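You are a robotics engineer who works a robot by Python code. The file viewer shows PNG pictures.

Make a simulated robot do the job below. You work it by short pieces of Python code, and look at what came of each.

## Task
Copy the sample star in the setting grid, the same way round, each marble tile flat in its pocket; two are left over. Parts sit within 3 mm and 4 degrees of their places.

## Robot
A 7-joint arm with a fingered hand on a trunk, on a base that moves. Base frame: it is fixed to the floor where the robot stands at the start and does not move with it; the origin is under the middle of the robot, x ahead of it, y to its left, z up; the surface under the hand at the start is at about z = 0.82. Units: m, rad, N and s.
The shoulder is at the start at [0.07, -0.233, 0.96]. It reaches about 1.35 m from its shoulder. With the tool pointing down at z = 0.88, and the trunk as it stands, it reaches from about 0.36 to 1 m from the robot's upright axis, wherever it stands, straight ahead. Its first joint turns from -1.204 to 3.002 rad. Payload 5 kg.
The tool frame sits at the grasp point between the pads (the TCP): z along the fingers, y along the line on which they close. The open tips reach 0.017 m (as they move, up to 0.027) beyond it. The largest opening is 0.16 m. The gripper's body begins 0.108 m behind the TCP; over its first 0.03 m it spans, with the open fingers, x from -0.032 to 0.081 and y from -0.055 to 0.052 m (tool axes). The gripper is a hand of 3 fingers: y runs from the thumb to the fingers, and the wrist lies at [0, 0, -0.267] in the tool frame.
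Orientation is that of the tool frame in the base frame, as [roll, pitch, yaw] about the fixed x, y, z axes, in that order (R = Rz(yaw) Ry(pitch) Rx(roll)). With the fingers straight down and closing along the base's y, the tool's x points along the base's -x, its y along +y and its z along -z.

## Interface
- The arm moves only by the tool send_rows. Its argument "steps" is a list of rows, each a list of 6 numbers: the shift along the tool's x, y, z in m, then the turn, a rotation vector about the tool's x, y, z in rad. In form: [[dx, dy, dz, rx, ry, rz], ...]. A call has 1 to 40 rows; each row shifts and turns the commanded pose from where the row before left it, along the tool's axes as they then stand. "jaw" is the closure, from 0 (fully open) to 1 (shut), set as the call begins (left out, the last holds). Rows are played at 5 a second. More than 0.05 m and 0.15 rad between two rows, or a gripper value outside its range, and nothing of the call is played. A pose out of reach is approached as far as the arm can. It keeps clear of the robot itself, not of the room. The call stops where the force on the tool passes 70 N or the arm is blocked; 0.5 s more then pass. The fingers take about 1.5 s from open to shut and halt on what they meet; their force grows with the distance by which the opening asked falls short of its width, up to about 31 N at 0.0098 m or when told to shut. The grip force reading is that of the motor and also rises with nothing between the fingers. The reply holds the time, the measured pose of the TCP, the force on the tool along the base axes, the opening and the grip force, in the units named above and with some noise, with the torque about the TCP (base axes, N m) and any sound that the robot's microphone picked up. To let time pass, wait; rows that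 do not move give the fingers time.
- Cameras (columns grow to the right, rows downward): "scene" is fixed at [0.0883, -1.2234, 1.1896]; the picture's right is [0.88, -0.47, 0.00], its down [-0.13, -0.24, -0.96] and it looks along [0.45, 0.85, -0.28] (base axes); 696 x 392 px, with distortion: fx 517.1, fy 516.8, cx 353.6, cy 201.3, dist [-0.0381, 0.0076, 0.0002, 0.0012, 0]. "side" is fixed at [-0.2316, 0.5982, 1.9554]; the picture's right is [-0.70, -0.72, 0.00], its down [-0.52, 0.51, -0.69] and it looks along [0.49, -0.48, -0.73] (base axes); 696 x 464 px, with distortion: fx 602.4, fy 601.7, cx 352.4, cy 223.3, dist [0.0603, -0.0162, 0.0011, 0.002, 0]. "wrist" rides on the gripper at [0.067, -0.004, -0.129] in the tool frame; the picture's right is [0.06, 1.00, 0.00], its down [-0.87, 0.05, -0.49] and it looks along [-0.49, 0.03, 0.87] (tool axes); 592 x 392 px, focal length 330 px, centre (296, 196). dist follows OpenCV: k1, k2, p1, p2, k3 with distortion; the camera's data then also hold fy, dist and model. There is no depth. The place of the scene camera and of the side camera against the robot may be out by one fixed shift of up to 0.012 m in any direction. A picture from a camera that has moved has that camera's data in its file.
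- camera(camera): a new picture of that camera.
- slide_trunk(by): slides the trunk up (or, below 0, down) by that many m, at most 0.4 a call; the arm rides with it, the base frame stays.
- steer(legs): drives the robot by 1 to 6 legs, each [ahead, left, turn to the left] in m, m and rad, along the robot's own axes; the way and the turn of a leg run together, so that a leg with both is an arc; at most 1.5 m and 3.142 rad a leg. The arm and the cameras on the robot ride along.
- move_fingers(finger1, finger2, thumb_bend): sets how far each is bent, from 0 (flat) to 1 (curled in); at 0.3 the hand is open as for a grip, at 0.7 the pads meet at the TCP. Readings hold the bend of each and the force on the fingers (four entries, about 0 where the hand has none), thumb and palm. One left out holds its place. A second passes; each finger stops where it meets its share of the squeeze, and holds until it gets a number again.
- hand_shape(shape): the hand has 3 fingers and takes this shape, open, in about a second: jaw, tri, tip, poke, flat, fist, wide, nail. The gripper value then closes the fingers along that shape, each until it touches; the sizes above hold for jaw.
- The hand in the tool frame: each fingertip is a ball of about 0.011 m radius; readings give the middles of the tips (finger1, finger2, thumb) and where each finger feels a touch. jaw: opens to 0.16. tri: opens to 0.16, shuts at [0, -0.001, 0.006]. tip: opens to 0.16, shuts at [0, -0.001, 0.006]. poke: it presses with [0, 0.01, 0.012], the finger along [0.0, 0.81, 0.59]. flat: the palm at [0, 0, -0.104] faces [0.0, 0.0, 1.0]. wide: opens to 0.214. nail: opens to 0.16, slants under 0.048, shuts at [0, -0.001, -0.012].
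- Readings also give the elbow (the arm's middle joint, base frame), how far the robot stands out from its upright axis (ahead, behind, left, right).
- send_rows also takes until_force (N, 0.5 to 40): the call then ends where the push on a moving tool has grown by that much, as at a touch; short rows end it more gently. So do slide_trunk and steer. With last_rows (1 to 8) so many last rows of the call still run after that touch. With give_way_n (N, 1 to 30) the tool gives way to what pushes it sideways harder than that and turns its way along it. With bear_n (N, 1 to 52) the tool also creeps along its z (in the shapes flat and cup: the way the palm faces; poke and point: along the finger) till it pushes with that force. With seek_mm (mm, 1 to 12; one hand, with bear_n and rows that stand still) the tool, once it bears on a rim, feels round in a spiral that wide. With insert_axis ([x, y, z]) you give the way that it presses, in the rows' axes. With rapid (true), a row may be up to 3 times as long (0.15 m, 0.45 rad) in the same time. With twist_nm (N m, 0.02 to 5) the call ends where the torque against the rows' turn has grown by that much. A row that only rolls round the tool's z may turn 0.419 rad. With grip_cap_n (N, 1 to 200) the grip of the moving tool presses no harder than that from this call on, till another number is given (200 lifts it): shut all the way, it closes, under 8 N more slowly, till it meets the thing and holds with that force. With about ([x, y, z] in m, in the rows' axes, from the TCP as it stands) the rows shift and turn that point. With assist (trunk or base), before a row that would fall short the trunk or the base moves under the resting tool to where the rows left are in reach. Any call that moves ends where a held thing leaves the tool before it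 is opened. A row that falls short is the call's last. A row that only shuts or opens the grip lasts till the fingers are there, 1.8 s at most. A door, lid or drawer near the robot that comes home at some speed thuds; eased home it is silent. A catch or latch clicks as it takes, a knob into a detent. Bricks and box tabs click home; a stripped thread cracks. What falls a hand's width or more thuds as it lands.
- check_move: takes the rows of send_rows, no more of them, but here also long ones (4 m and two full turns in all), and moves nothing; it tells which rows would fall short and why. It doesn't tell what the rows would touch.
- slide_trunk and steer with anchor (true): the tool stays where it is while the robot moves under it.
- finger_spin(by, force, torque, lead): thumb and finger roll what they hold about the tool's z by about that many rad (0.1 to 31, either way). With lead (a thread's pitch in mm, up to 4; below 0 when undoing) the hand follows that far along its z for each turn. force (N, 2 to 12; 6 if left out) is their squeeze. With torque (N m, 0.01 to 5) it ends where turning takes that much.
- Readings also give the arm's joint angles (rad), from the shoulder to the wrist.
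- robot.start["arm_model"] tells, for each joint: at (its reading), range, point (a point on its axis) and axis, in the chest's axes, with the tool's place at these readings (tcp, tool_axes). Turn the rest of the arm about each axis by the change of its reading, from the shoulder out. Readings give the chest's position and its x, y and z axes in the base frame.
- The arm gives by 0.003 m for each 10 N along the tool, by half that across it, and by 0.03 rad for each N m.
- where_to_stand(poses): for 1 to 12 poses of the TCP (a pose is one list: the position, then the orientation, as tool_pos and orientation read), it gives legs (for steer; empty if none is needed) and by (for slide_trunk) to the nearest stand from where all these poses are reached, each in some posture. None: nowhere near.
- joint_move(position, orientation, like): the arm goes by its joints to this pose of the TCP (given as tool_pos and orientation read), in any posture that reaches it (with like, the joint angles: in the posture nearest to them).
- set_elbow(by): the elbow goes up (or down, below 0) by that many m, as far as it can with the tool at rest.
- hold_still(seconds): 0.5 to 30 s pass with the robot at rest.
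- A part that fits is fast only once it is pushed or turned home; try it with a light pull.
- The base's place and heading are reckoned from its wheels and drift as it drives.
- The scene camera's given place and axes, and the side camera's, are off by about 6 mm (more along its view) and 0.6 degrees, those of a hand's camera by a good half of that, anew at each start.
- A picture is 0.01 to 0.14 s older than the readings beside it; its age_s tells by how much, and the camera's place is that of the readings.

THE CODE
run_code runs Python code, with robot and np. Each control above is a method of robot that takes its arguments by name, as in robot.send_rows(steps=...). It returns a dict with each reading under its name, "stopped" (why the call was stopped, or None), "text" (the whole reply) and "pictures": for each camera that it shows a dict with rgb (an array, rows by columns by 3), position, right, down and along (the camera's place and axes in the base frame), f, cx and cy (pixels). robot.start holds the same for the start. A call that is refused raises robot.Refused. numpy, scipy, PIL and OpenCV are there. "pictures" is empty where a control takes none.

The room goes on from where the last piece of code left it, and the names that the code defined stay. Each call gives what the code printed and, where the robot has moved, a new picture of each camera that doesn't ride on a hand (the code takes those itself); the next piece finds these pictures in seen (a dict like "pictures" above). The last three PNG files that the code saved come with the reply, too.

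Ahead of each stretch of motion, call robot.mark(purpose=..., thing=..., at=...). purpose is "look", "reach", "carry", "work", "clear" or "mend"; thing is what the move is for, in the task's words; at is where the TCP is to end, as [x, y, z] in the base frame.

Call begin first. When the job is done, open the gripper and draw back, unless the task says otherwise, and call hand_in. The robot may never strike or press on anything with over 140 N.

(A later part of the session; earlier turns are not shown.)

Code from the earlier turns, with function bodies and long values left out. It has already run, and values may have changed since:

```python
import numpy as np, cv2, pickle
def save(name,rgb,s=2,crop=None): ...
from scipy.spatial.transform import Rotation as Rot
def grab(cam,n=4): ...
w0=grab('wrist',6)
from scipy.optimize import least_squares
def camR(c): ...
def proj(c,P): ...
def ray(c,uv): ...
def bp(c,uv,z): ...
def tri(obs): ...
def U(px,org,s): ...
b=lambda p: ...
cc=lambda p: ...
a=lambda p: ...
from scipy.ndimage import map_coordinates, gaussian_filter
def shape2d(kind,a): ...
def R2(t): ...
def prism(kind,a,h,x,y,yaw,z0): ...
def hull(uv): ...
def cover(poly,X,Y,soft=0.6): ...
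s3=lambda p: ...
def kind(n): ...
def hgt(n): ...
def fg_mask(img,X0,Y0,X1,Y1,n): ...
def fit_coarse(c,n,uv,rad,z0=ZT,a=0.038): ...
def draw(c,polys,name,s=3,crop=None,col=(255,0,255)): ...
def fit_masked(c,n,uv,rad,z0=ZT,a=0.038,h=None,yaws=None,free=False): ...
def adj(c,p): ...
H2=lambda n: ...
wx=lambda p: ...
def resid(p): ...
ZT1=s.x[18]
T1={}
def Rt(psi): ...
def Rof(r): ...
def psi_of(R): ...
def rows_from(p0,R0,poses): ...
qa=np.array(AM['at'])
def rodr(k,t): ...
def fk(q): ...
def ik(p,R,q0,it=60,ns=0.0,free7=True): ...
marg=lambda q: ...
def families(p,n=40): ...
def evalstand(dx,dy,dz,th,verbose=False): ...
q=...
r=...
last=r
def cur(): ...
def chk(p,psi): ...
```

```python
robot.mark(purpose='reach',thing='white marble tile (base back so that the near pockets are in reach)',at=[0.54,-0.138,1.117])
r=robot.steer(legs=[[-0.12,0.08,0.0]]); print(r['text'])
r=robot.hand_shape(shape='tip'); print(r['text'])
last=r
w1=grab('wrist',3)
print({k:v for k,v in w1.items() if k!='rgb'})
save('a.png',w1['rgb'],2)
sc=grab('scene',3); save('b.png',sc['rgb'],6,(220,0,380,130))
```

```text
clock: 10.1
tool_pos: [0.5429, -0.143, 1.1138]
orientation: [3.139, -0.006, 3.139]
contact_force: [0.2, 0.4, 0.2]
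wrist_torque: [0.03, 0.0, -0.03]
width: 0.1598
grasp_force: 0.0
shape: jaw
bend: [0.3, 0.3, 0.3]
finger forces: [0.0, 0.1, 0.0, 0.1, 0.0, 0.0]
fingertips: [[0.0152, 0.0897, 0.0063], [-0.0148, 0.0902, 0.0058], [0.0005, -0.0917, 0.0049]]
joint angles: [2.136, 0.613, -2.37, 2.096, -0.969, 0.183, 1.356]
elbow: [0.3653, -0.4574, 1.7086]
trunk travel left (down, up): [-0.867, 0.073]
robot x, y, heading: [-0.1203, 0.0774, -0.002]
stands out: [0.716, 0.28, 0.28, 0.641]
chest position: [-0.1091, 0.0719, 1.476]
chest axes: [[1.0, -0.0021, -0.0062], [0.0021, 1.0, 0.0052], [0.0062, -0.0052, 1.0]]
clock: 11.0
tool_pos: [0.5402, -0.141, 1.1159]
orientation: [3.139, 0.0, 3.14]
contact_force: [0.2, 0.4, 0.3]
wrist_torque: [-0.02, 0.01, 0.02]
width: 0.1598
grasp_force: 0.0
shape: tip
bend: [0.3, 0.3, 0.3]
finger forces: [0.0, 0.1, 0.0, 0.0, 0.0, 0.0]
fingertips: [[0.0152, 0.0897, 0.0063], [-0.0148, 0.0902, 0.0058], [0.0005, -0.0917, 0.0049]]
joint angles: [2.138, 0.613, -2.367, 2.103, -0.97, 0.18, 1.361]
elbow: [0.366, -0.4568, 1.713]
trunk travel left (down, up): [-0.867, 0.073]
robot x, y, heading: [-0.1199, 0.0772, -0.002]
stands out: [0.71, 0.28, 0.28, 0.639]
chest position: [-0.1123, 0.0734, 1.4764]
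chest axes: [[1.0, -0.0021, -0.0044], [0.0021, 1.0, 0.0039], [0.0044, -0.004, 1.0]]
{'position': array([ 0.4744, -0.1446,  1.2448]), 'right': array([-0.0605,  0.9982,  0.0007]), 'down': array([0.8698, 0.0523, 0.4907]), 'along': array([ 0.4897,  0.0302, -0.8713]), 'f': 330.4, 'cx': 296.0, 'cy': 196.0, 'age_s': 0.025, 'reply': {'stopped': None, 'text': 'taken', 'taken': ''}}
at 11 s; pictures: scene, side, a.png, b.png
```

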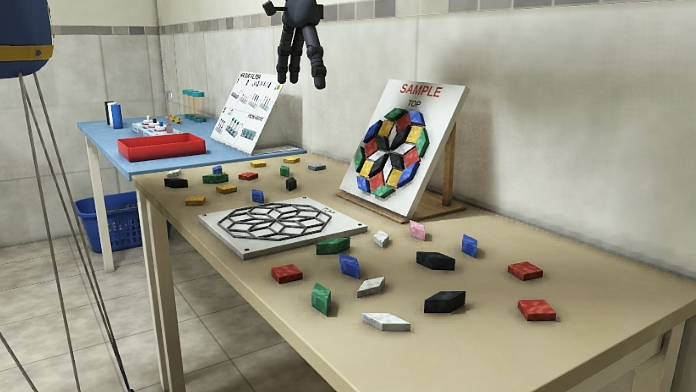

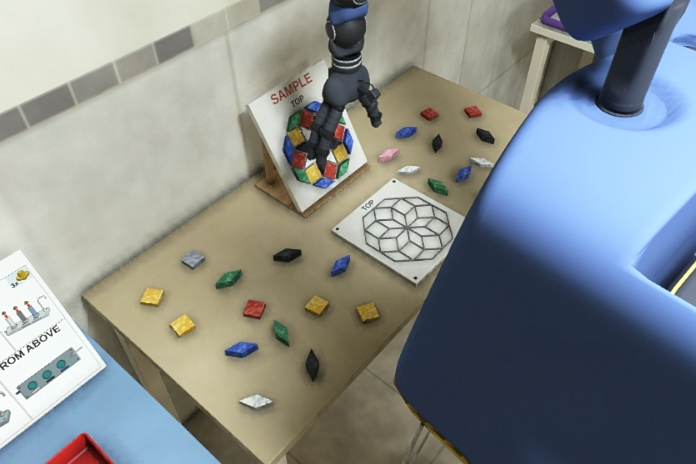

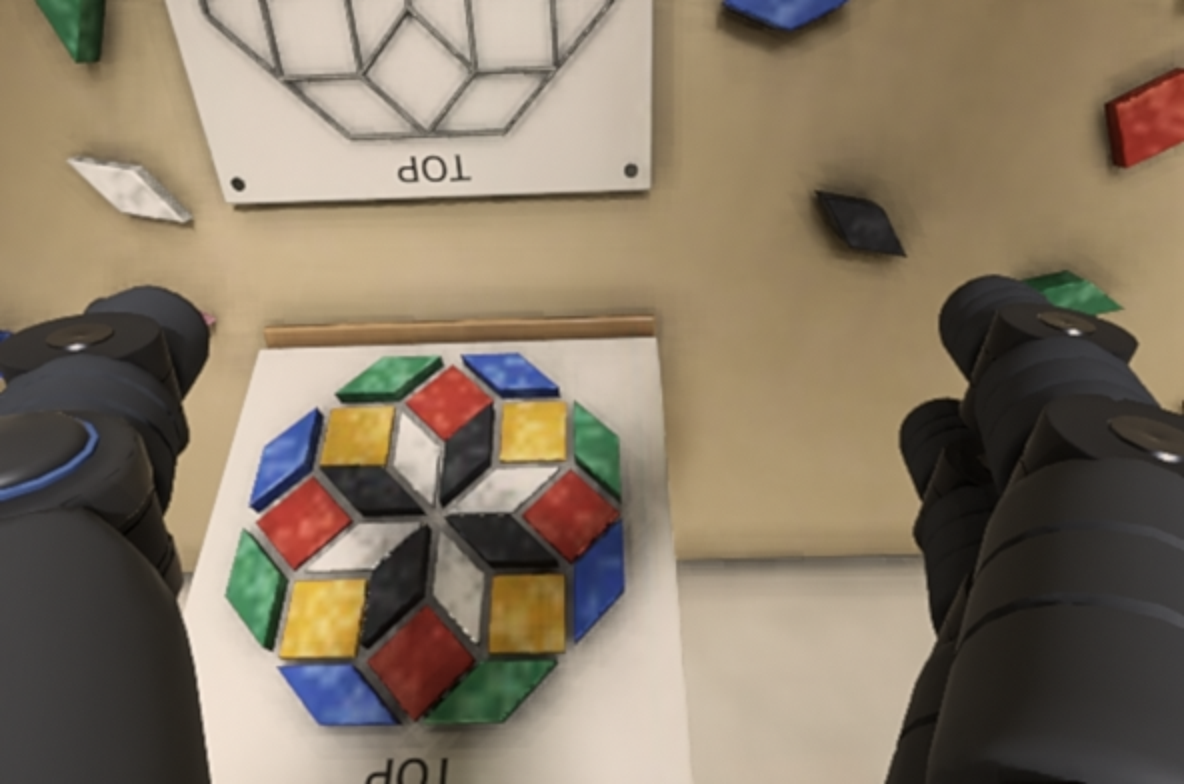

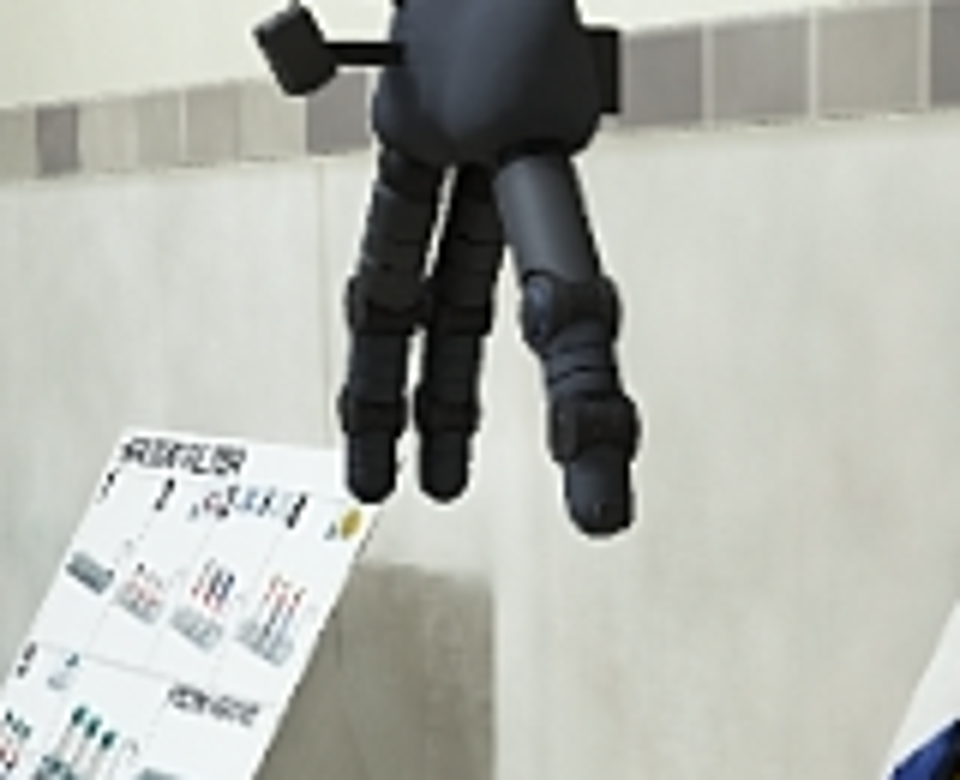

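```python
LOG=[]   # readings
PICS=[]  # wrist pictures
def bez(ctrl,n=400):
    from math import comb
    ctrl=np.array(ctrl,float);k=len(ctrl)-1;t=np.linspace(0,1,n)[:,None]
    return sum(comb(k,i)*t**i*(1-t)**(k-i)*ctrl[i] for i in range(k+1))
def sstep(x): x=np.clip(x,0,1); return x*x*(3-2*x)
def plan(curve,Ra,Rb,dpsi,s0=0.0,s1=1.0,vmax=0.046,wmax=0.14,first=0.010,lastv=0.008,acc=0.014):
    """poses along a curve with eased speed; the turn runs between arc lengths s0..s1 (fractions)"""
    seg=np.linalg.norm(np.diff(curve,axis=0),axis=1); s=np.r_[0,np.cumsum(seg)]; L=s[-1]
    x=np.clip((s/L-s0)/(s1-s0),0,1); u=0.5*x+0.5*sstep(x)
    ds=np.maximum(seg,1e-9); dang=np.abs(np.diff(u))*abs(dpsi)
    v=np.minimum(vmax,wmax*ds/np.maximum(dang,1e-12))
    v[0]=min(v[0],first);v[-1]=min(v[-1],lastv)
    for i in range(1,len(v)): v[i]=min(v[i],np.sqrt(v[i-1]**2+2*acc*ds[i]))
    for i in range(len(v)-2,-1,-1): v[i]=min(v[i],np.sqrt(v[i+1]**2+2*acc*ds[i]))
    t=np.r_[0,np.cumsum(ds/v)]; n=int(np.ceil(t[-1])); tt=np.linspace(0,t[-1],n+1)[1:]
    rem=Rot.from_matrix(Rot.from_euler('z',-dpsi).as_matrix()@Rb@Ra.T).as_rotvec()
    out=[]
    for k in tt:
        p=np.array([np.interp(k,t,curve[:,j]) for j in range(3)]); uu=np.interp(k,t,u)
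        out.append((p,Rot.from_euler('z',dpsi*uu).as_matrix()@Rot.from_rotvec(rem*uu).as_matrix()@Ra))
    return out
class S: pass
S.p,S.R=cur(); S.psi=psi_of(S.R)
def brief(r):
    R=Rof(r)
    return f"t{r['clock']} pos {np.array(r['tool_pos'])} psi {np.degrees(psi_of(R)):.2f} tilt {np.degrees(R[:2,2]).round(2)} F {r['contact_force']} w {r['width']} gf {r['grasp_force']} q {np.round(r['joint angles'],2)} stop {r['stopped']}"
def send(poses,**kw):
    global last
    rows=rows_from(S.p,S.R,poses)
    r=robot.send_rows(steps=rows,**kw); last=r
    LOG.append(dict(cmd=poses[-1],r={k:v for k,v in r.items() if k!='pictures'},kw=kw))
    S.p,S.R=np.array(poses[-1][0]),poses[-1][1]
    print(brief(r)); print('   cmd-meas mm',((S.p-np.array(r['tool_pos']))*1000).round(1),'deg',np.degrees(Rot.from_matrix(S.R@Rof(r).T).as_rotvec()).round(2),'tips',r['fingertips'])
    return r
def checkp(poses):
    t=robot.check_move(steps=rows_from(S.p,S.R,poses))['text']
    return t.startswith('every row'),t.split('fingertips')[0]
def look(tag,n=3):
    p=grab('wrist',n); p['tag']=tag; p['r']={k:v for k,v in last.items() if k!='pictures'}; PICS.append(p); return p
w1['tag']='start2'; w1['r']={k:v for k,v in last.items() if k!='pictures'}; PICS.append(w1)
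t=fit_masked(w1,'w2',wx((130,190)),36,z0=ZT1,h=0.012,yaws=[T1['w2'][2]]); print(t,np.degrees(t[2]),T1['w2'])
psi=t[2]+np.radians(22.5)
tgt=np.r_[t[:2],0.905]
poses=plan(bez([S.p,[0.555,-0.27,1.06],[tgt[0],tgt[1],1.0],tgt]),S.R,Rt(psi),psi-S.psi,0,0.92)
print(len(poses),checkp(poses))
if checkp(poses)[0]:
    robot.mark(purpose='reach',thing='white marble tile',at=[float(v) for v in tgt])
    r=send(poses,jaw=0.70); S.psi=psi; print(r['text']); print(r['pictures'].keys())
    w=look('w2 hover'); save('a.png',w['rgb'],2)
    sc=grab('scene',3); save('b.png',sc['rgb'],6,(300,100,460,260))
```

```text
[ 0.5819 -0.4223  1.0676] 61.16982594062515 [ 0.5823 -0.4201  1.0717]
14 (True, 'every row is in reach\n')
t14.9 pos [ 0.579  -0.4219  0.9055] psi 83.63 tilt [-0.17 -0.21] F [0.6, -0.8, 0.3] w 0.0475 gf 0.0 q [ 1.66  1.03 -2.16  1.72 -1.06 -0.04 -0.79] stop None
   cmd-meas mm [ 2.9 -0.4 -0.5] deg [ 0.21 -0.17  0.04] tips [[0.0143, 0.0339, 0.0058], [-0.0151, 0.0341, 0.0061], [0.0001, -0.0364, 0.0048]]
clock: 14.9
tool_pos: [0.579, -0.4219, 0.9055]
orientation: [3.139, -0.004, -1.682]
contact_force: [0.6, -0.8, 0.3]
wrist_torque: [-0.01, 0.02, 0.0]
width: 0.0475
grasp_force: 0.0
shape: tip
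bend: [0.58, 0.58, 0.58]
finger forces: [0.0, 0.0, 0.0, 0.0, 0.0, 0.0]
fingertips: [[0.0143, 0.0339, 0.0058], [-0.0151, 0.0341, 0.0061], [0.0001, -0.0364, 0.0048]]
joint angles: [1.656, 1.028, -2.159, 1.717, -1.059, -0.037, -0.791]
elbow: [0.2679, -0.6204, 1.4815]
joints allow a turn about the tool's z of: [3.84, -2.269]
trunk travel left (down, up): [-0.867, 0.073]
robot x, y, heading: [-0.1199, 0.0772, -0.002]
stands out: [0.785, 0.28, 0.28, 0.802]
chest position: [-0.1128, 0.07, 1.4767]
chest axes: [[1.0, -0.0021, -0.004], [0.0021, 1.0, 0.0055], [0.004, -0.0055, 1.0]]
dict_keys([])
at 15 s; pictures: scene, side, a.png, b.png
```

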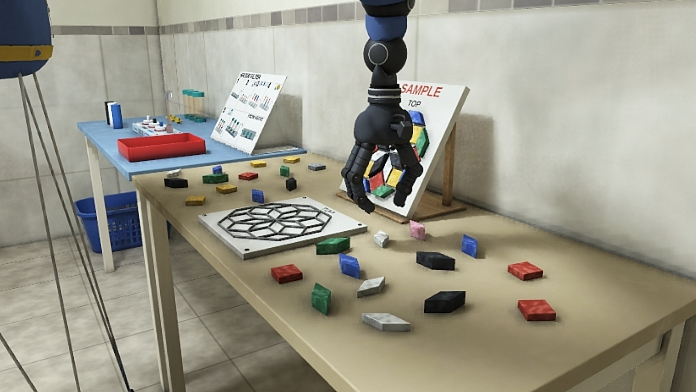

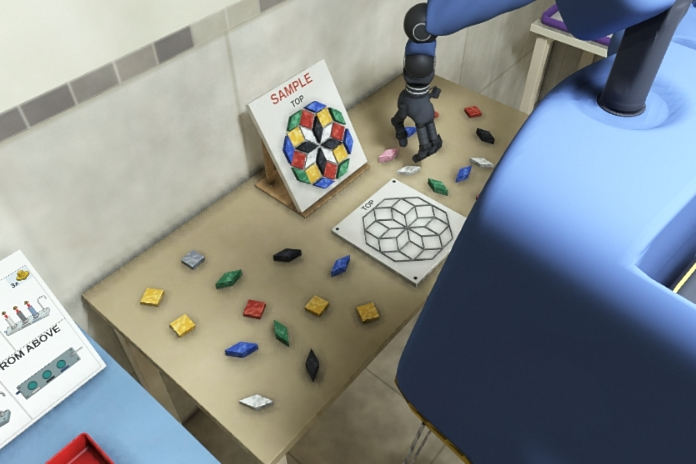

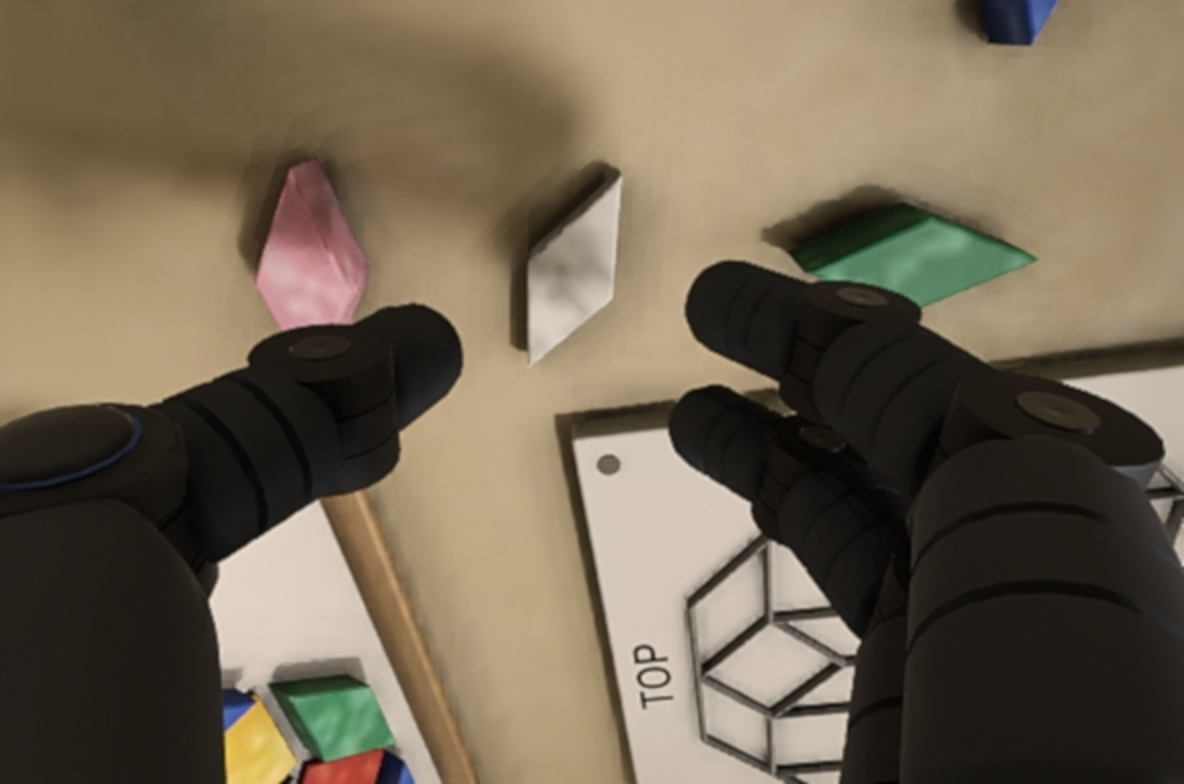

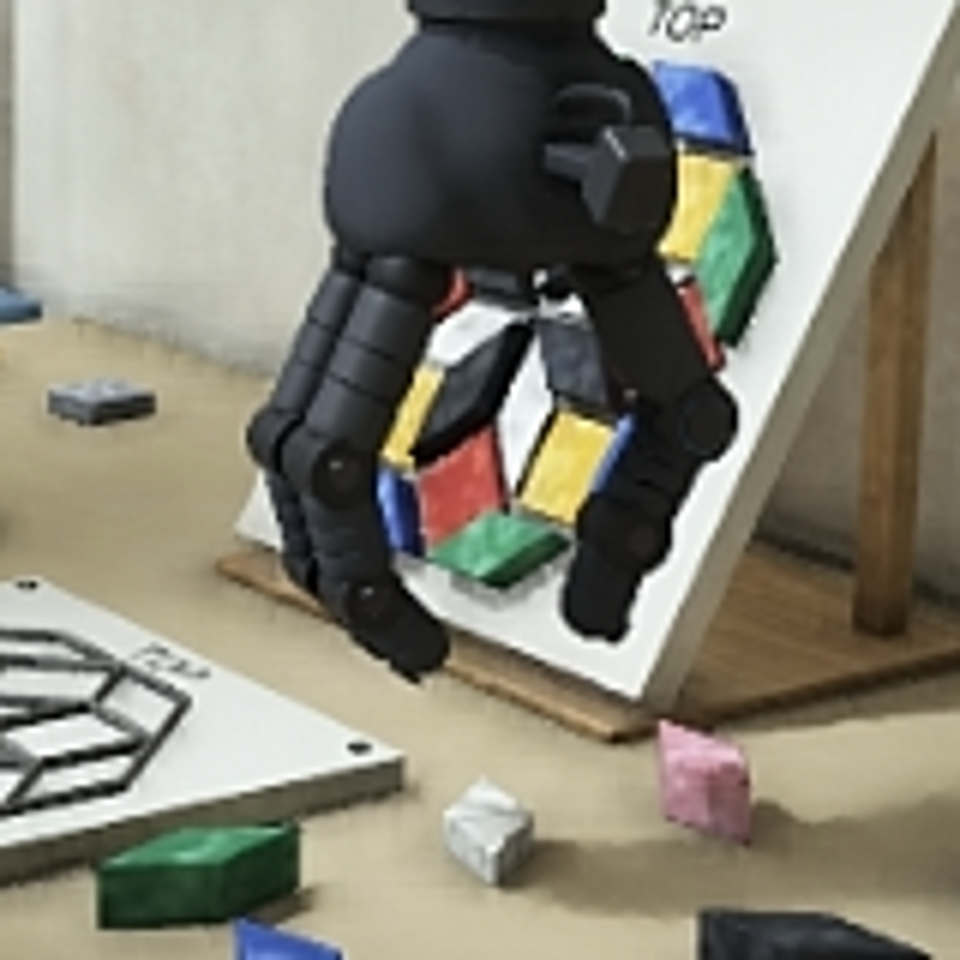

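```python
w2=look('w2 hover b',8)
print({k:v for k,v in w2.items() if k not in('rgb','r')})
print([robot.camera(camera='wrist')['pictures']['wrist']['position'] for i in range(4)])
save('a.png',w2['rgb'],7,(110,60,330,210))
g=(np.clip(w2['rgb']/255,0,1)**0.6*255)
save('b.png',g,7,(265,180,465,392))
sc=grab('scene',10); save('c.png',(np.clip(sc['rgb']/255,0,1)**0.55*255),14,(340,175,440,255))
```

```text
{'position': array([ 0.5768, -0.4888,  1.0339]), 'right': array([-0.9987,  0.051 ,  0.0011]), 'down': array([0.0452, 0.872 , 0.4874]), 'along': array([ 0.0239,  0.4868, -0.8732]), 'f': 330.4, 'cx': 296.0, 'cy': 196.0, 'age_s': 0.057, 'reply': {'stopped': None, 'text': 'taken', 'taken': ''}, 'tag': 'w2 hover b'}
[array([ 0.5768, -0.4888,  1.0339]), array([ 0.5768, -0.4888,  1.0339]), array([ 0.5768, -0.4888,  1.0339]), array([ 0.5768, -0.4888,  1.0339])]
at 15 s; pictures: a.png, b.png, c.png
```

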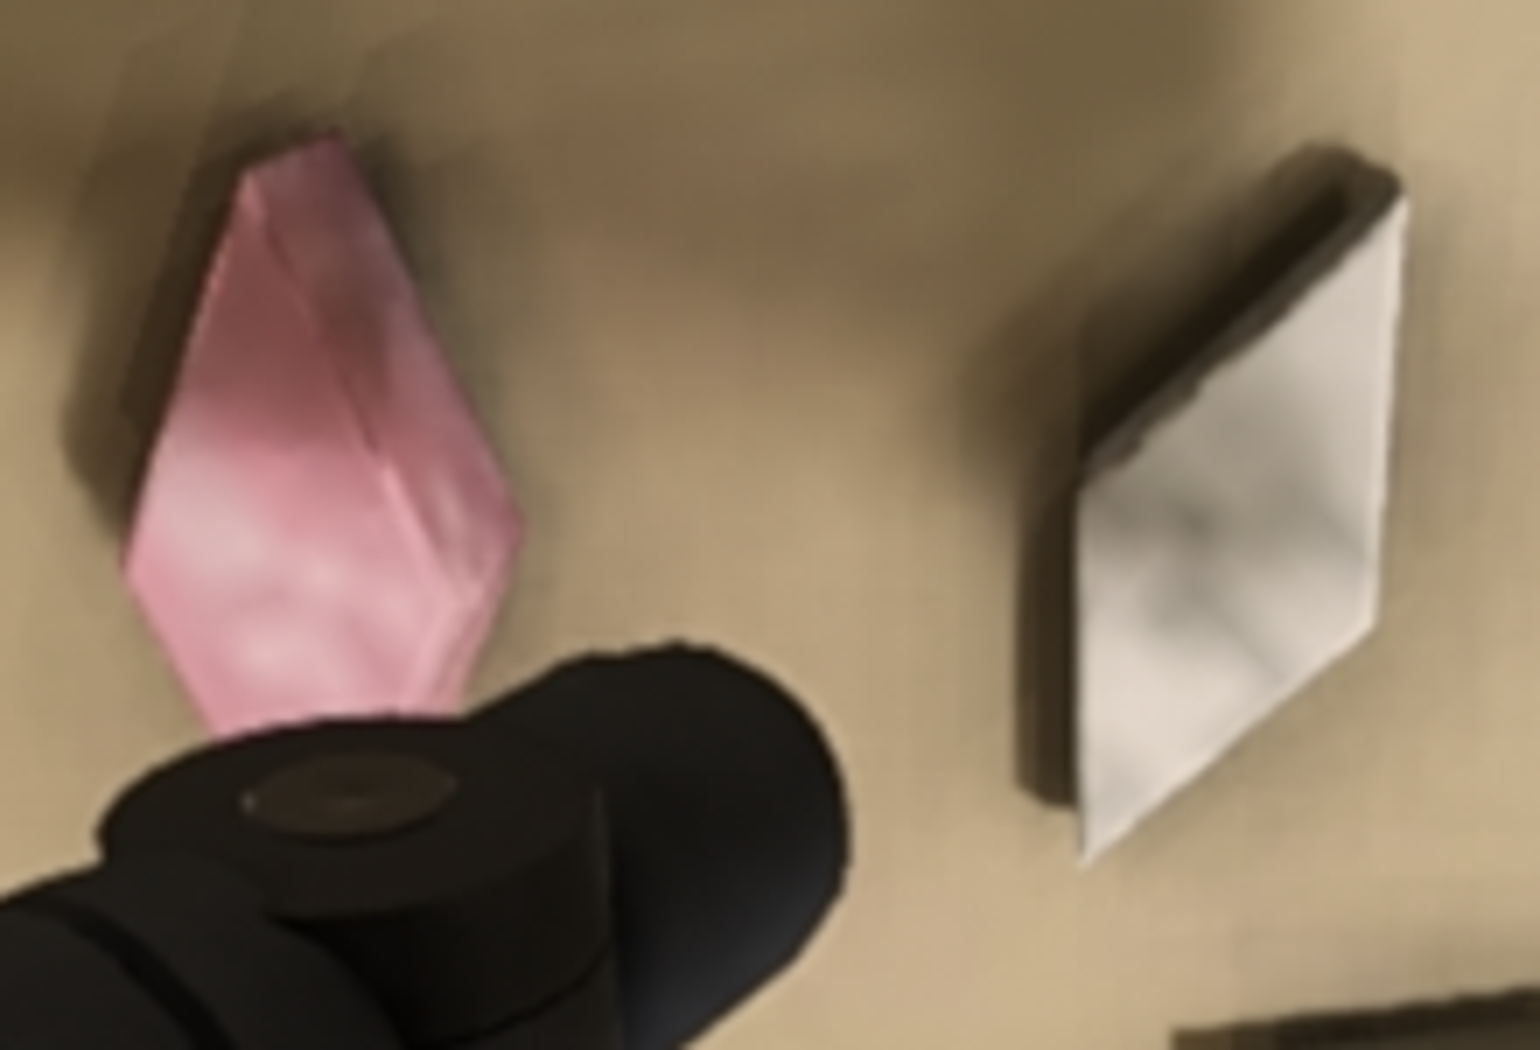

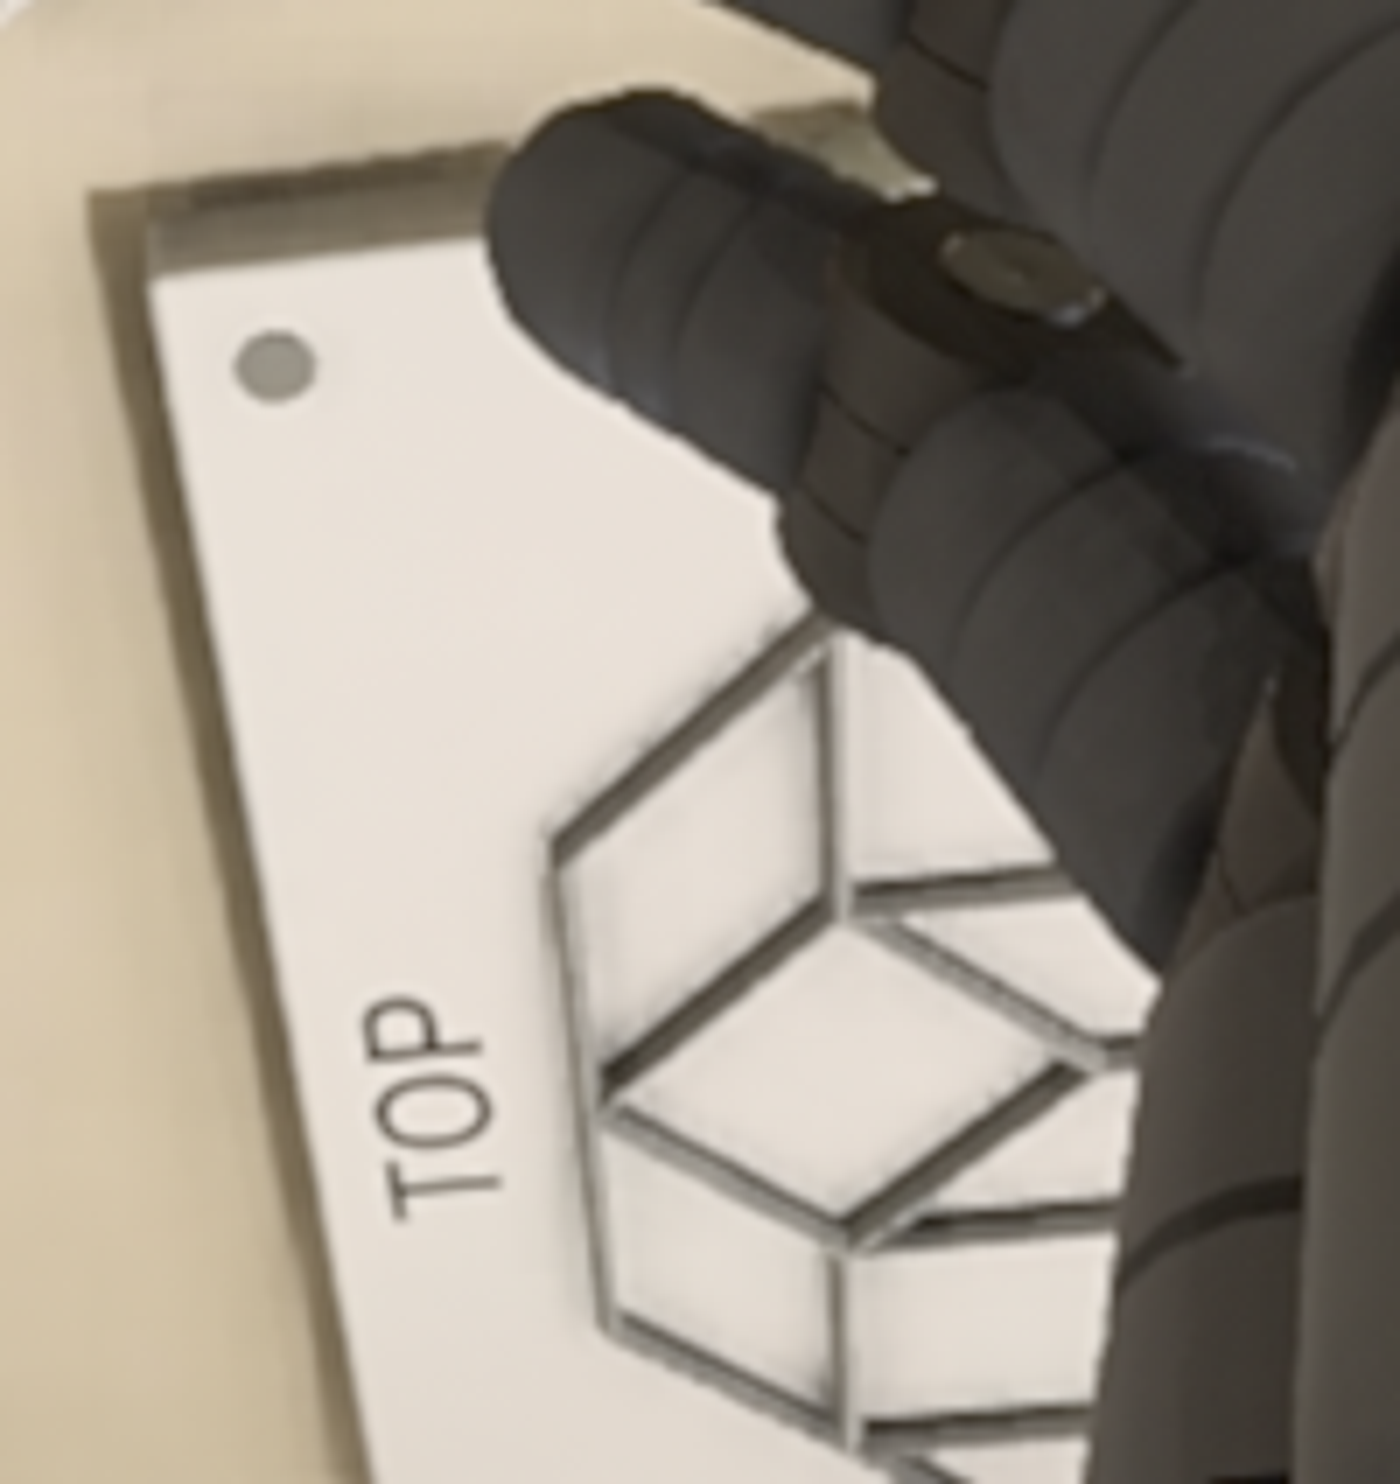

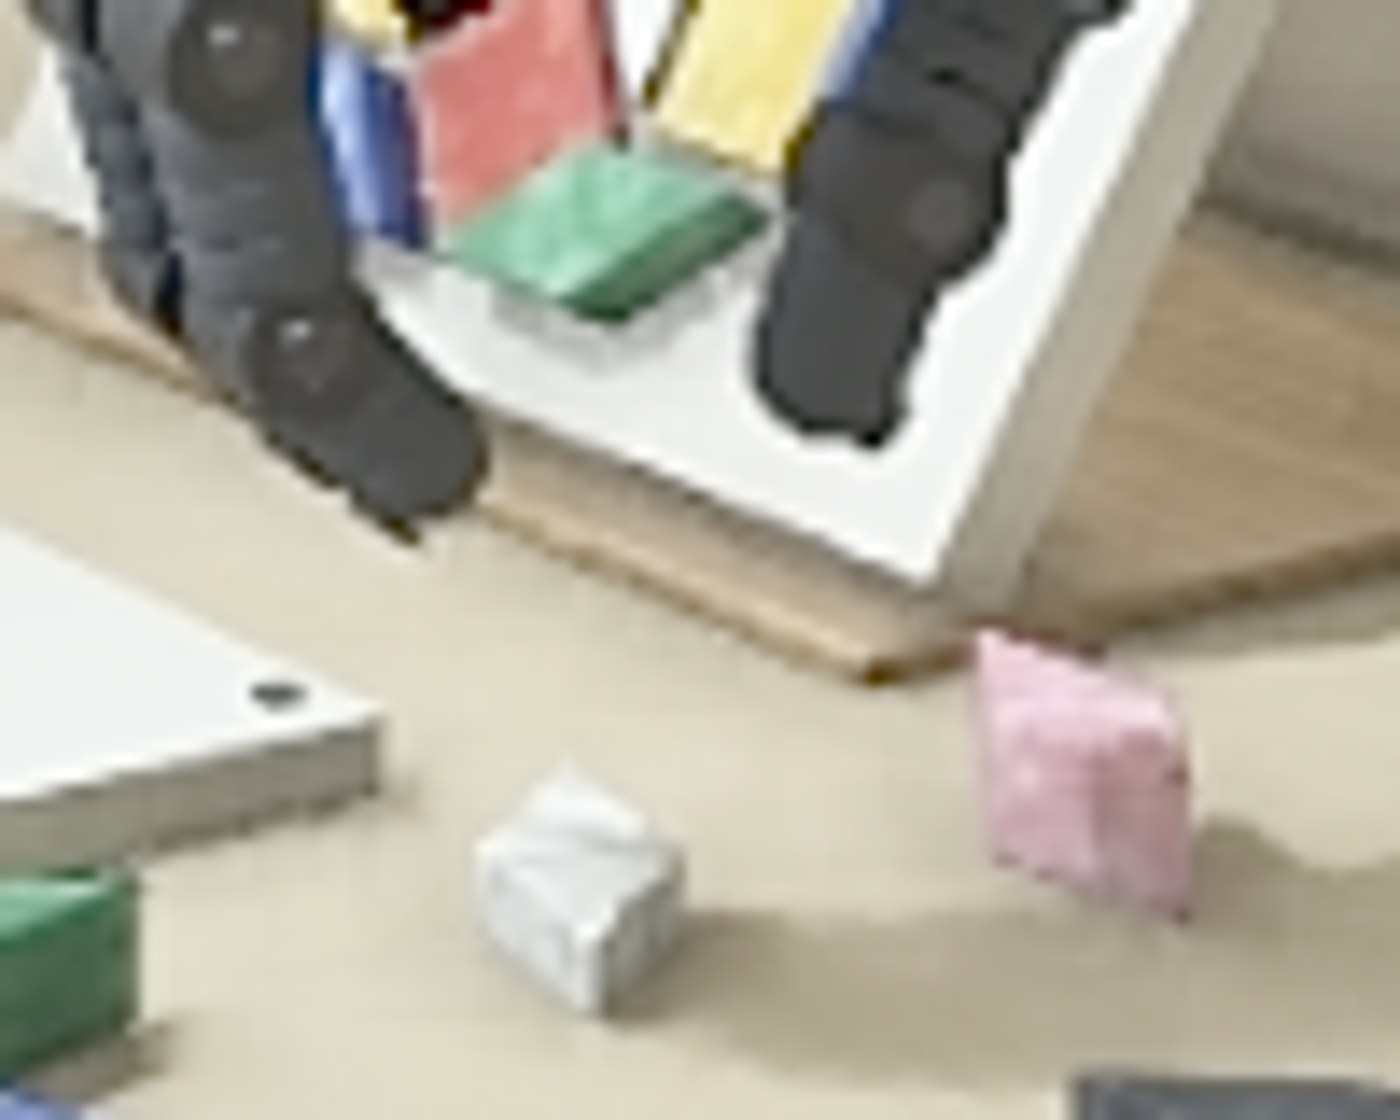

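```python
from scipy.special import erf
# nominal camera mount in the tool frame
def mount_of(p):
    R=Rof(p['r']); return R.T@(p['position']-np.array(p['r']['tool_pos'])), camR(p)@R
w0['r']={k:v for k,v in robot.start.items() if k!='pictures'}; w0['tag']='start'
for p in [w0,w1,w2]: print(mount_of(p)[0],mount_of(p)[1].ravel())
MP,MR=mount_of(w0)
CAL=np.zeros(6)   # camera shift and turn in the tool frame
def toolpose(p):
    R=camR(p).T@MR; return p['position']-R@MP,R
def calcam(p,cal=None,dp=None):
    cal=CAL if cal is None else cal
    t,R=toolpose(p)
    if dp is not None: t=t+dp[:3]; R=Rot.from_rotvec(dp[3:6]).as_matrix()@R
    d={k:p[k] for k in('rgb','f','cx','cy')}; d['cx']=p['cx']-0.5*HALF; d['cy']=p['cy']-0.5*HALF
    d['position']=t+R@(MP+cal[:3]); d['right'],d['down'],d['along']=(R@Rot.from_rotvec(cal[3:6]).as_matrix()@MR.T).T
    d['tp'],d['tR']=t,R
    return d
HALF=1
def fproj(c,P):
    q=(np.atleast_2d(P)-c['position'])@np.array([c['right'],c['down'],c['along']]).T
    return np.c_[c['f']*q[:,0]/q[:,2]+c['cx'],c['f']*q[:,1]/q[:,2]+c['cy']]
def samp(img,pts):
    return np.stack([map_coordinates(img[...,k],[pts[...,1],pts[...,0]],order=1,mode='nearest') for k in range(img.shape[2])],-1)
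# grid
def grid_geom():
    e=lambda k:np.array([np.cos(k*np.pi/4),np.sin(k*np.pi/4)])
    E=[];PK={}
    for k in range(8):
        O=np.zeros(2);A=e(k);B=e(k)+e(k+1);A2=e(k+1);C=e(k-1)+e(k)+e(k+1);C2=e(k)+e(k+1)+e(k+2);Dd=C+C2-B
        E+=[(O,A),(A,B),(A2,B),(B,C),(B,C2),(C,Dd),(C2,Dd)]
        ang=k*np.pi/4
        PK[('in',k)]=(B/2,ang+np.pi/8,'rh','w' if k%2==0 else 'k')
        PK[('sq',k)]=((A+C)/2,ang+np.pi/4,'sq','r' if k%2==0 else 'y')
        PK[('out',k)]=((C+C2)/2,ang+np.pi/8+np.pi/2,'rh','g' if k%2==0 else 'b')
    return np.array(E),PK
GE,PK=grid_geom()
G=dict(x=0.427,y=-0.2406,yaw=np.radians(5.2),a=0.0436,z=0.836,h=0.003,w=0.0016)
def gpt(g,uv,dz=0): 
    uv=np.atleast_2d(uv); return np.c_[uv*g['a']@R2(g['yaw']).T+[g['x'],g['y']],np.full(len(uv),g['z']+dz)]
def handmask(p,dil=4):
    v=p['rgb'].max(2); m=(gaussian_filter(v,0.7)<62).astype(np.uint8)
    m=cv2.morphologyEx(m,cv2.MORPH_CLOSE,np.ones((3,3)))
    m=cv2.morphologyEx(m,cv2.MORPH_OPEN,cv2.getStructuringElement(cv2.MORPH_ELLIPSE,(15,15)))
    return cv2.dilate(m,cv2.getStructuringElement(cv2.MORPH_ELLIPSE,(2*dil+1,2*dil+1)))>0
def free_at(mask,pts):
    H,W=mask.shape; x=np.round(pts[...,0]).astype(int);y=np.round(pts[...,1]).astype(int)
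    ok=(x>1)&(y>1)&(x<W-2)&(y<H-2); return ok&~mask[np.clip(y,0,H-1),np.clip(x,0,W-1)]
def rib_obs(c,g,mask,rng=3.0,sig=0.75):
    """per piece of rib: (edge index, t, observed pixel of its top centre line, normal, weight)"""
    img=c['rgb'].mean(2,keepdims=True); out=[]
    for i,(A,B) in enumerate(GE):
        nn=np.array([-(B-A)[1],(B-A)[0]])*g['w']/2/g['a']
        for t0,t1 in[(0.2,0.5),(0.5,0.8)]:
            ts=np.linspace(t0,t1,8); uv=A+ts[:,None]*(B-A); P=gpt(g,uv,g['h'])
            if ((P-c['position'])@c['along']).min()<0.03: continue
            q=fproj(c,P); d=q[-1]-q[0]; 
            if np.linalg.norm(d)<3: continue
            d/=np.linalg.norm(d); n=np.array([-d[1],d[0]]); m=uv.mean(0); qm=fproj(c,gpt(g,m,g['h']))[0]
            o=[(fproj(c,gpt(g,m+s*nn,z))[0]-qm)@n for s,z in[(-1,g['h']),(1,g['h']),(-1,0),(1,0)]]
            ta,tb=min(o[:2]),max(o[:2]); lo,hi=min(o),max(o)
            s=np.arange(lo-rng-2,hi+rng+2,0.33); pts=q[:,None,:]+s[None,:,None]*n
            ok=free_at(mask,pts).all(1)
            if ok.sum()<4: continue
            prof=samp(img,pts[ok])[...,0].mean(0)
            box=lambda x,a,b:0.5*(erf((x-a)/sig/1.414)-erf((x-b)/sig/1.414))
            sh=np.arange(-rng,rng+0.01,0.1); cs=[];co=[]
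            for x in sh:
                top=box(s-x,ta,tb); sd=box(s-x,lo,hi)-top
                M=np.c_[np.ones(len(s)),s/10,top+sd,sd]; 
                Mr=np.r_[M,[[0,0,-0.35*0.5,0.5]]]; yr=np.r_[prof,0]
                k=np.linalg.lstsq(Mr,yr,rcond=None)[0]; cs.append(((Mr@k-yr)**2).mean());co.append(k)
            j=int(np.argmin(cs)); k=co[j]
            if j in(0,len(sh)-1) or k[2]>-0.15*k[0] or k[0]<50 or np.sqrt(cs[j])>0.22*abs(k[2]+0.5*k[3]): continue
            out.append((m,qm+sh[j]*n,n,1.0))
    return out
def rib_res(c,g,ob):
    if not ob: return np.zeros(0)
    m=np.array([o[0] for o in ob]);q=np.array([o[1] for o in ob]);n=np.array([o[2] for o in ob])
    return ((fproj(c,gpt(g,m,g['h']))-q)*n).sum(1)
def edge_obs(c,V,edges,mask,rng=3.0,ns=7,minstr=3.0):
    """V: 3D vertices; per sample: (i,j,t,pixel,normal,strength)"""
    out=[];img=np.sqrt(c['rgb']*255.0).astype(np.float32)
    for i,j in edges:
        ts=np.linspace(0.12,0.88,ns); P=V[i]+ts[:,None]*(V[j]-V[i]); q=fproj(c,P); d=q[-1]-q[0]; L=np.linalg.norm(d)
        if L<5: continue
        d/=L;n=np.array([-d[1],d[0]]); s=np.arange(-rng-1,rng+1.01,0.25)
        for t,qq in zip(ts,q):
            pts=qq+s[None,:,None]*n+np.linspace(-1,1,5)[:,None,None]*d*min(2.5,L/ns/2)
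            if not free_at(mask,pts[2,len(s)//4:-len(s)//4]).all(): continue
            pr=samp(img,pts).mean(0); gr=np.linalg.norm(pr[4:]-pr[:-4],axis=1)/1.7; ss=s[2:-2]
            gr=gaussian_filter(gr,1.0)
            k=int(np.argmax(gr*np.exp(-0.5*(ss/(rng*1.2))**2)))
            while 0<k<len(gr)-1 and (gr[k+1]>gr[k] or gr[k-1]>gr[k]): k+=1 if gr[k+1]>gr[k] else -1
            if k in(0,len(gr)-1) or gr[k]<minstr: continue
            den=gr[k-1]-2*gr[k]+gr[k+1]; x=ss[k]+(0.25*0.5*(gr[k-1]-gr[k+1])/den if den<0 else 0)
            out.append((i,j,t,qq+x*n,n,gr[k]))
    return out
def edge_res(c,V,ob):
    if not ob: return np.zeros(0)
    i=np.array([o[0] for o in ob]);j=np.array([o[1] for o in ob]);t=np.array([o[2] for o in ob])[:,None]
    q=np.array([o[3] for o in ob]);n=np.array([o[4] for o in ob]);w=np.minimum(1,np.array([o[5] for o in ob])/15)
    return ((fproj(c,V[i]+t*(V[j]-V[i]))-q)*n).sum(1)*w
TOPE=[(0,1),(1,2),(2,3),(3,0)]
def sil_edges(c,V):
    h=hull(fproj(c,V)); return [(int(i),int(j)) for i,j in zip(h,np.roll(h,-1))]
def gridpolys(g): return [(gpt(g,e,g['h']),None) for e in GE]
def fit_grid(c,g,mask,keys=('x','y','yaw'),rngs=(6,3,1.5)):
    g=dict(g)
    for rg in rngs:
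        ob=rib_obs(c,g,mask,rg)
        f=lambda p:rib_res(c,{**g,**dict(zip(keys,p))},ob)/0.3
        s=least_squares(f,[g[k] for k in keys],x_scale=0.001,loss='cauchy' if rg<5 else 'soft_l1'); g.update(zip(keys,s.x))
    return g,ob,np.sqrt(np.mean(np.minimum(s.fun**2,9)))*0.3
for p in [w1,w2]:
    c=calcam(p); g,ob,e=fit_grid(c,G,handmask(p),('x','y','yaw','a')); print({k:round(v,4) for k,v in g.items()},np.degrees(g['yaw']),len(ob),e)
    p['g']=g
draw(calcam(w1),gridpolys(w1['g']),'a.png',5,(60,0,340,110)); draw(calcam(w2),gridpolys(w2['g']),'b.png',7,(300,250,465,392))
```

```text
[ 0.0668 -0.0039 -0.1286] [ 0.0617  0.9981 -0.0007 -0.8687  0.0534 -0.4925 -0.4915  0.031   0.8703]
[ 0.0658 -0.0034 -0.1289] [ 0.062   0.9981  0.0019 -0.8697  0.055  -0.4905 -0.4897  0.0288  0.8714]
[ 0.0672 -0.0049 -0.1281] [ 0.0601  0.9982  0.0017 -0.8697  0.0532 -0.4907 -0.4899  0.028   0.8713]
{'x': np.float64(0.4304), 'y': np.float64(-0.2463), 'yaw': np.float64(0.0945), 'a': np.float64(0.0449), 'z': 0.836, 'h': 0.003, 'w': 0.0016} 5.415530462608125 32 0.14829402524773697
{'x': np.float64(0.4345), 'y': np.float64(-0.2419), 'yaw': np.float64(0.0916), 'a': np.float64(0.0451), 'z': 0.836, 'h': 0.003, 'w': 0.0016} 5.249739797703771 26 0.3762578271901329
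at 15 s; pictures: a.png, b.png
```

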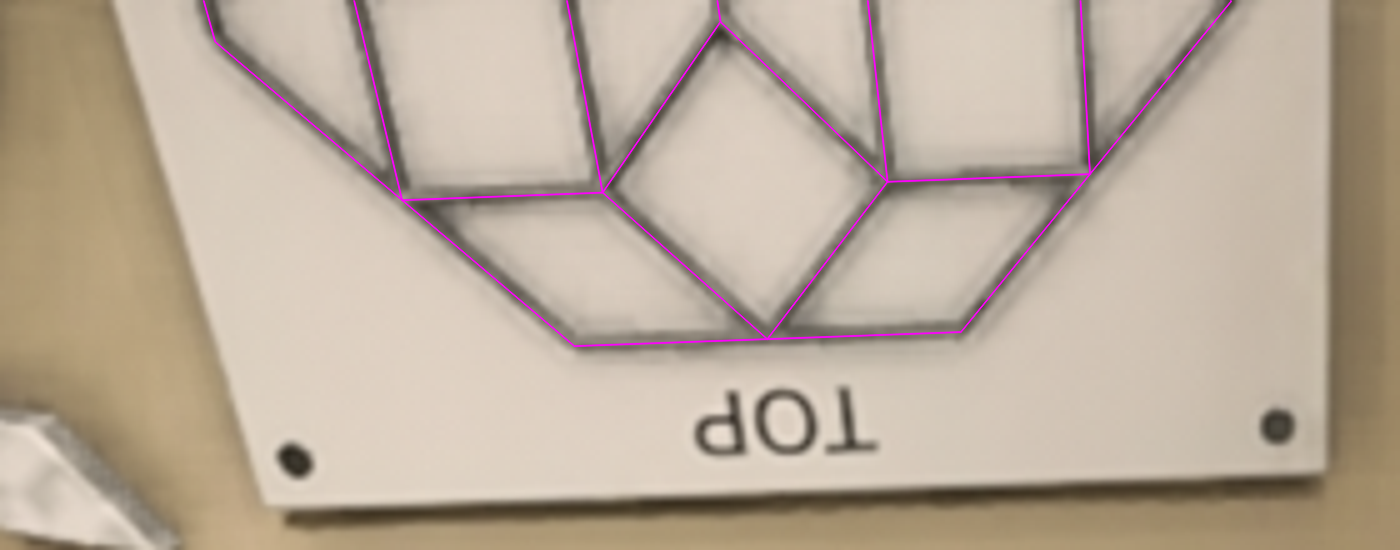

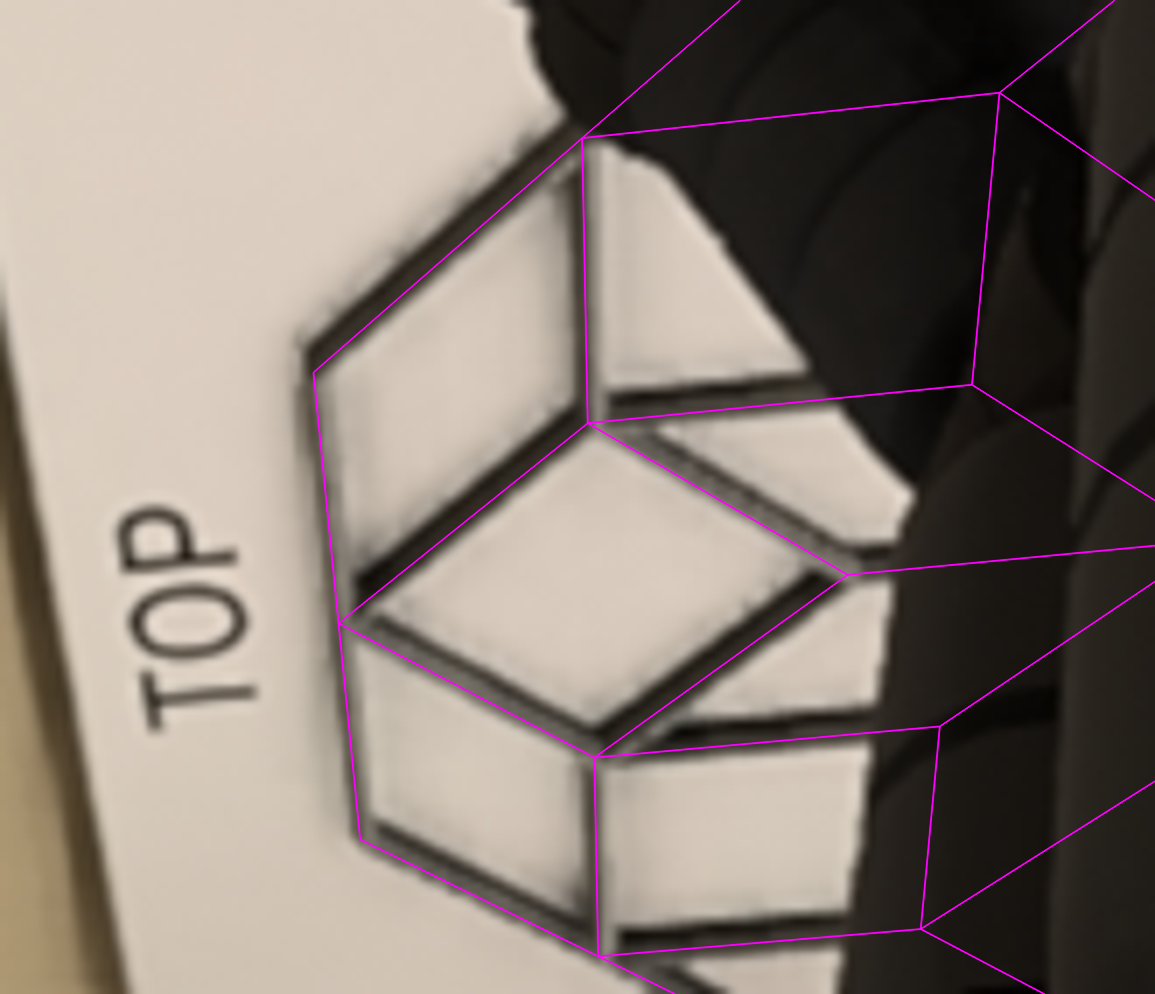

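```python
DIM=dict(rh=0.0365,sq=0.039,lo=0.012,hi=0.020,zt=0.8227,rb=0.011)
def th(n,D=None): D=D or DIM; return D['lo'] if hgt(n)<0.015 else D['hi']
def tileV(n,t,D=None,z0=None):
    D=D or DIM; return prism(kind(n),D[kind(n)],th(n,D),t[0],t[1],t[2],D['zt'] if z0 is None else z0)
def tile_edges(c,n,V):
    return TOPE if n[0]=='w' else sil_edges(c,V)
def fit_tile(c,n,t0,mask,rngs=(7,3,1.5),z0=None):
    t=np.array(t0,float)
    for rg in rngs:
        V=tileV(n,t,z0=z0); ob=edge_obs(c,V,tile_edges(c,n,V),mask,rg)
        if len(ob)<6: return t,[],9
        s=least_squares(lambda p:np.r_[edge_res(c,tileV(n,p,z0=z0),ob)/0.5,(p-t0)/[0.005,0.005,0.1]],t,x_scale=[.001,.001,.03],loss='soft_l1' if rg>2 else 'cauchy'); t=s.x
    return t,ob,np.sqrt(np.mean(np.minimum(s.fun[:-3]**2,9)))*0.5
def ball_obs(c,p):
    out=[];img=np.sqrt(c['rgb']*255.0).mean(2,keepdims=True)
    for k,tip in enumerate(p['r']['fingertips']):
        P=c['tp']+c['tR']@tip; q=fproj(c,P)[0]; rp=0.011*c['f']/((P-c['position'])@c['along'])
        angs=np.radians(np.arange(-70,40,10)) if k==2 else np.radians(np.arange(165,255,10))
        for an in angs:
            d=np.array([np.cos(an),np.sin(an)]); s=np.arange(rp-12,rp+16,0.25); pr=samp(img,q+s[:,None]*d)[:,0]
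            gr=gaussian_filter(pr[4:]-pr[:-4],1); j=np.argmax(gr)
            if gr[j]>15 and pr[max(j-8,0)]<120: out.append((k,q+s[2:-2][j]*d))
    return out
def ball_res(c,tips,ob,rb):
    r=[]
    Rm=np.array([c['right'],c['down'],c['along']])
    for k,q in ob:
        P=c['tp']+c['tR']@tips[k]-c['position']; d=np.array([(q[0]-c['cx'])/c['f'],(q[1]-c['cy'])/c['f'],1])@Rm; d/=np.linalg.norm(d)
        r.append(np.linalg.norm(np.cross(P,d))-rb)
    return np.array(r)
for p,ns in [(w0,['pink','b3']),(w1,['w2','k1']),(w2,['w2','pink','g3'])]:
    c=calcam(p); m=handmask(p); p['tob']={}; pl=[]
    for n in ns:
        uv=fproj(c,[*T1[n][:2],0.83])[0]
        t0=fit_masked(c,n,uv,60 if p is w2 else 40,z0=DIM['zt'],h=th(n),a=0.0365,yaws=[T1[n][2]]) if n not in('k1',) and p is not w2 else T1[n]+([0.002,-0.003,0] if p is w2 else 0)
        t,ob,e=fit_tile(c,n,t0,m if n[0]!='k' else m&False,rngs=(9,5,3,1.5)); p['tob'][n]=ob; print(p['tag'],n,t,len(ob),e); pl.append((tileV(n,t),n))
    p['rob']=rib_obs(c,p['g'],m,1.5) if 'g' in p else []
    p['bob']=ball_obs(c,p); print(ball_res(c,np.array(p['r']['fingertips']),p['bob'],0.011)*1000)
    draw(c,pl,{'start':'a.png','start2':'b.png'}.get(p['tag'],'c.png'),3,(0,0,592,260))
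```

```text
start pink [ 0.6651 -0.4264  1.3772] 42 0.34053708837825786
start b3 [ 0.7017 -0.5404  1.1969] 35 0.4055604370005829
[ 0.4881  0.1854  0.0958 -0.1154 -0.2843 -0.5602 -0.7646 -0.8067 -1.0319  2.5022  2.0018  1.1461  0.2795 -0.6231 -1.4858 -2.347  -2.882  -3.3368 -4.0877
 -4.3551 -4.6336 -4.6983 -4.8358 -4.7262 -4.6498 -4.501  -3.8846]
start2 w2 [ 0.5823 -0.4201  1.0526] 28 0.7301239899288461
start2 k1 [0.5752 0.0308 1.0566] 38 0.3288835561120323
[ 1.3459  1.0479  0.7687  0.3716  0.0127 -0.3533 -0.6543 -1.02   -1.2423  2.489   1.9844  1.5791  0.9378  0.2685 -0.4649 -1.1884 -1.8174 -2.3709 -3.334
 -3.7425 -4.1959 -4.249  -4.6336 -4.7993 -4.7368 -4.6284 -4.7473 -4.501  -3.8846]
w2 hover b w2 [ 0.586  -0.4188  1.0823] 28 0.8012291280453969
w2 hover b pink [ 0.6681 -0.4241  1.4111] 28 0.5855781673810954
w2 hover b g3 [ 0.4795 -0.4202  3.1443] 22 0.3364980283598871
[ 2.6417  2.8931  2.6088  2.436   2.257   1.8457  1.3071  0.7489 -0.151   3.415   3.515   5.4306  1.3417  0.7575 -0.6633 -1.4819 -1.8222 -2.6902 -3.1348
 -3.4822 -3.6157 -3.867  -3.8962 -3.9229 -3.7214 -3.5108 -3.0668 -2.6097]
at 15 s; pictures: a.png, b.png, c.png
```

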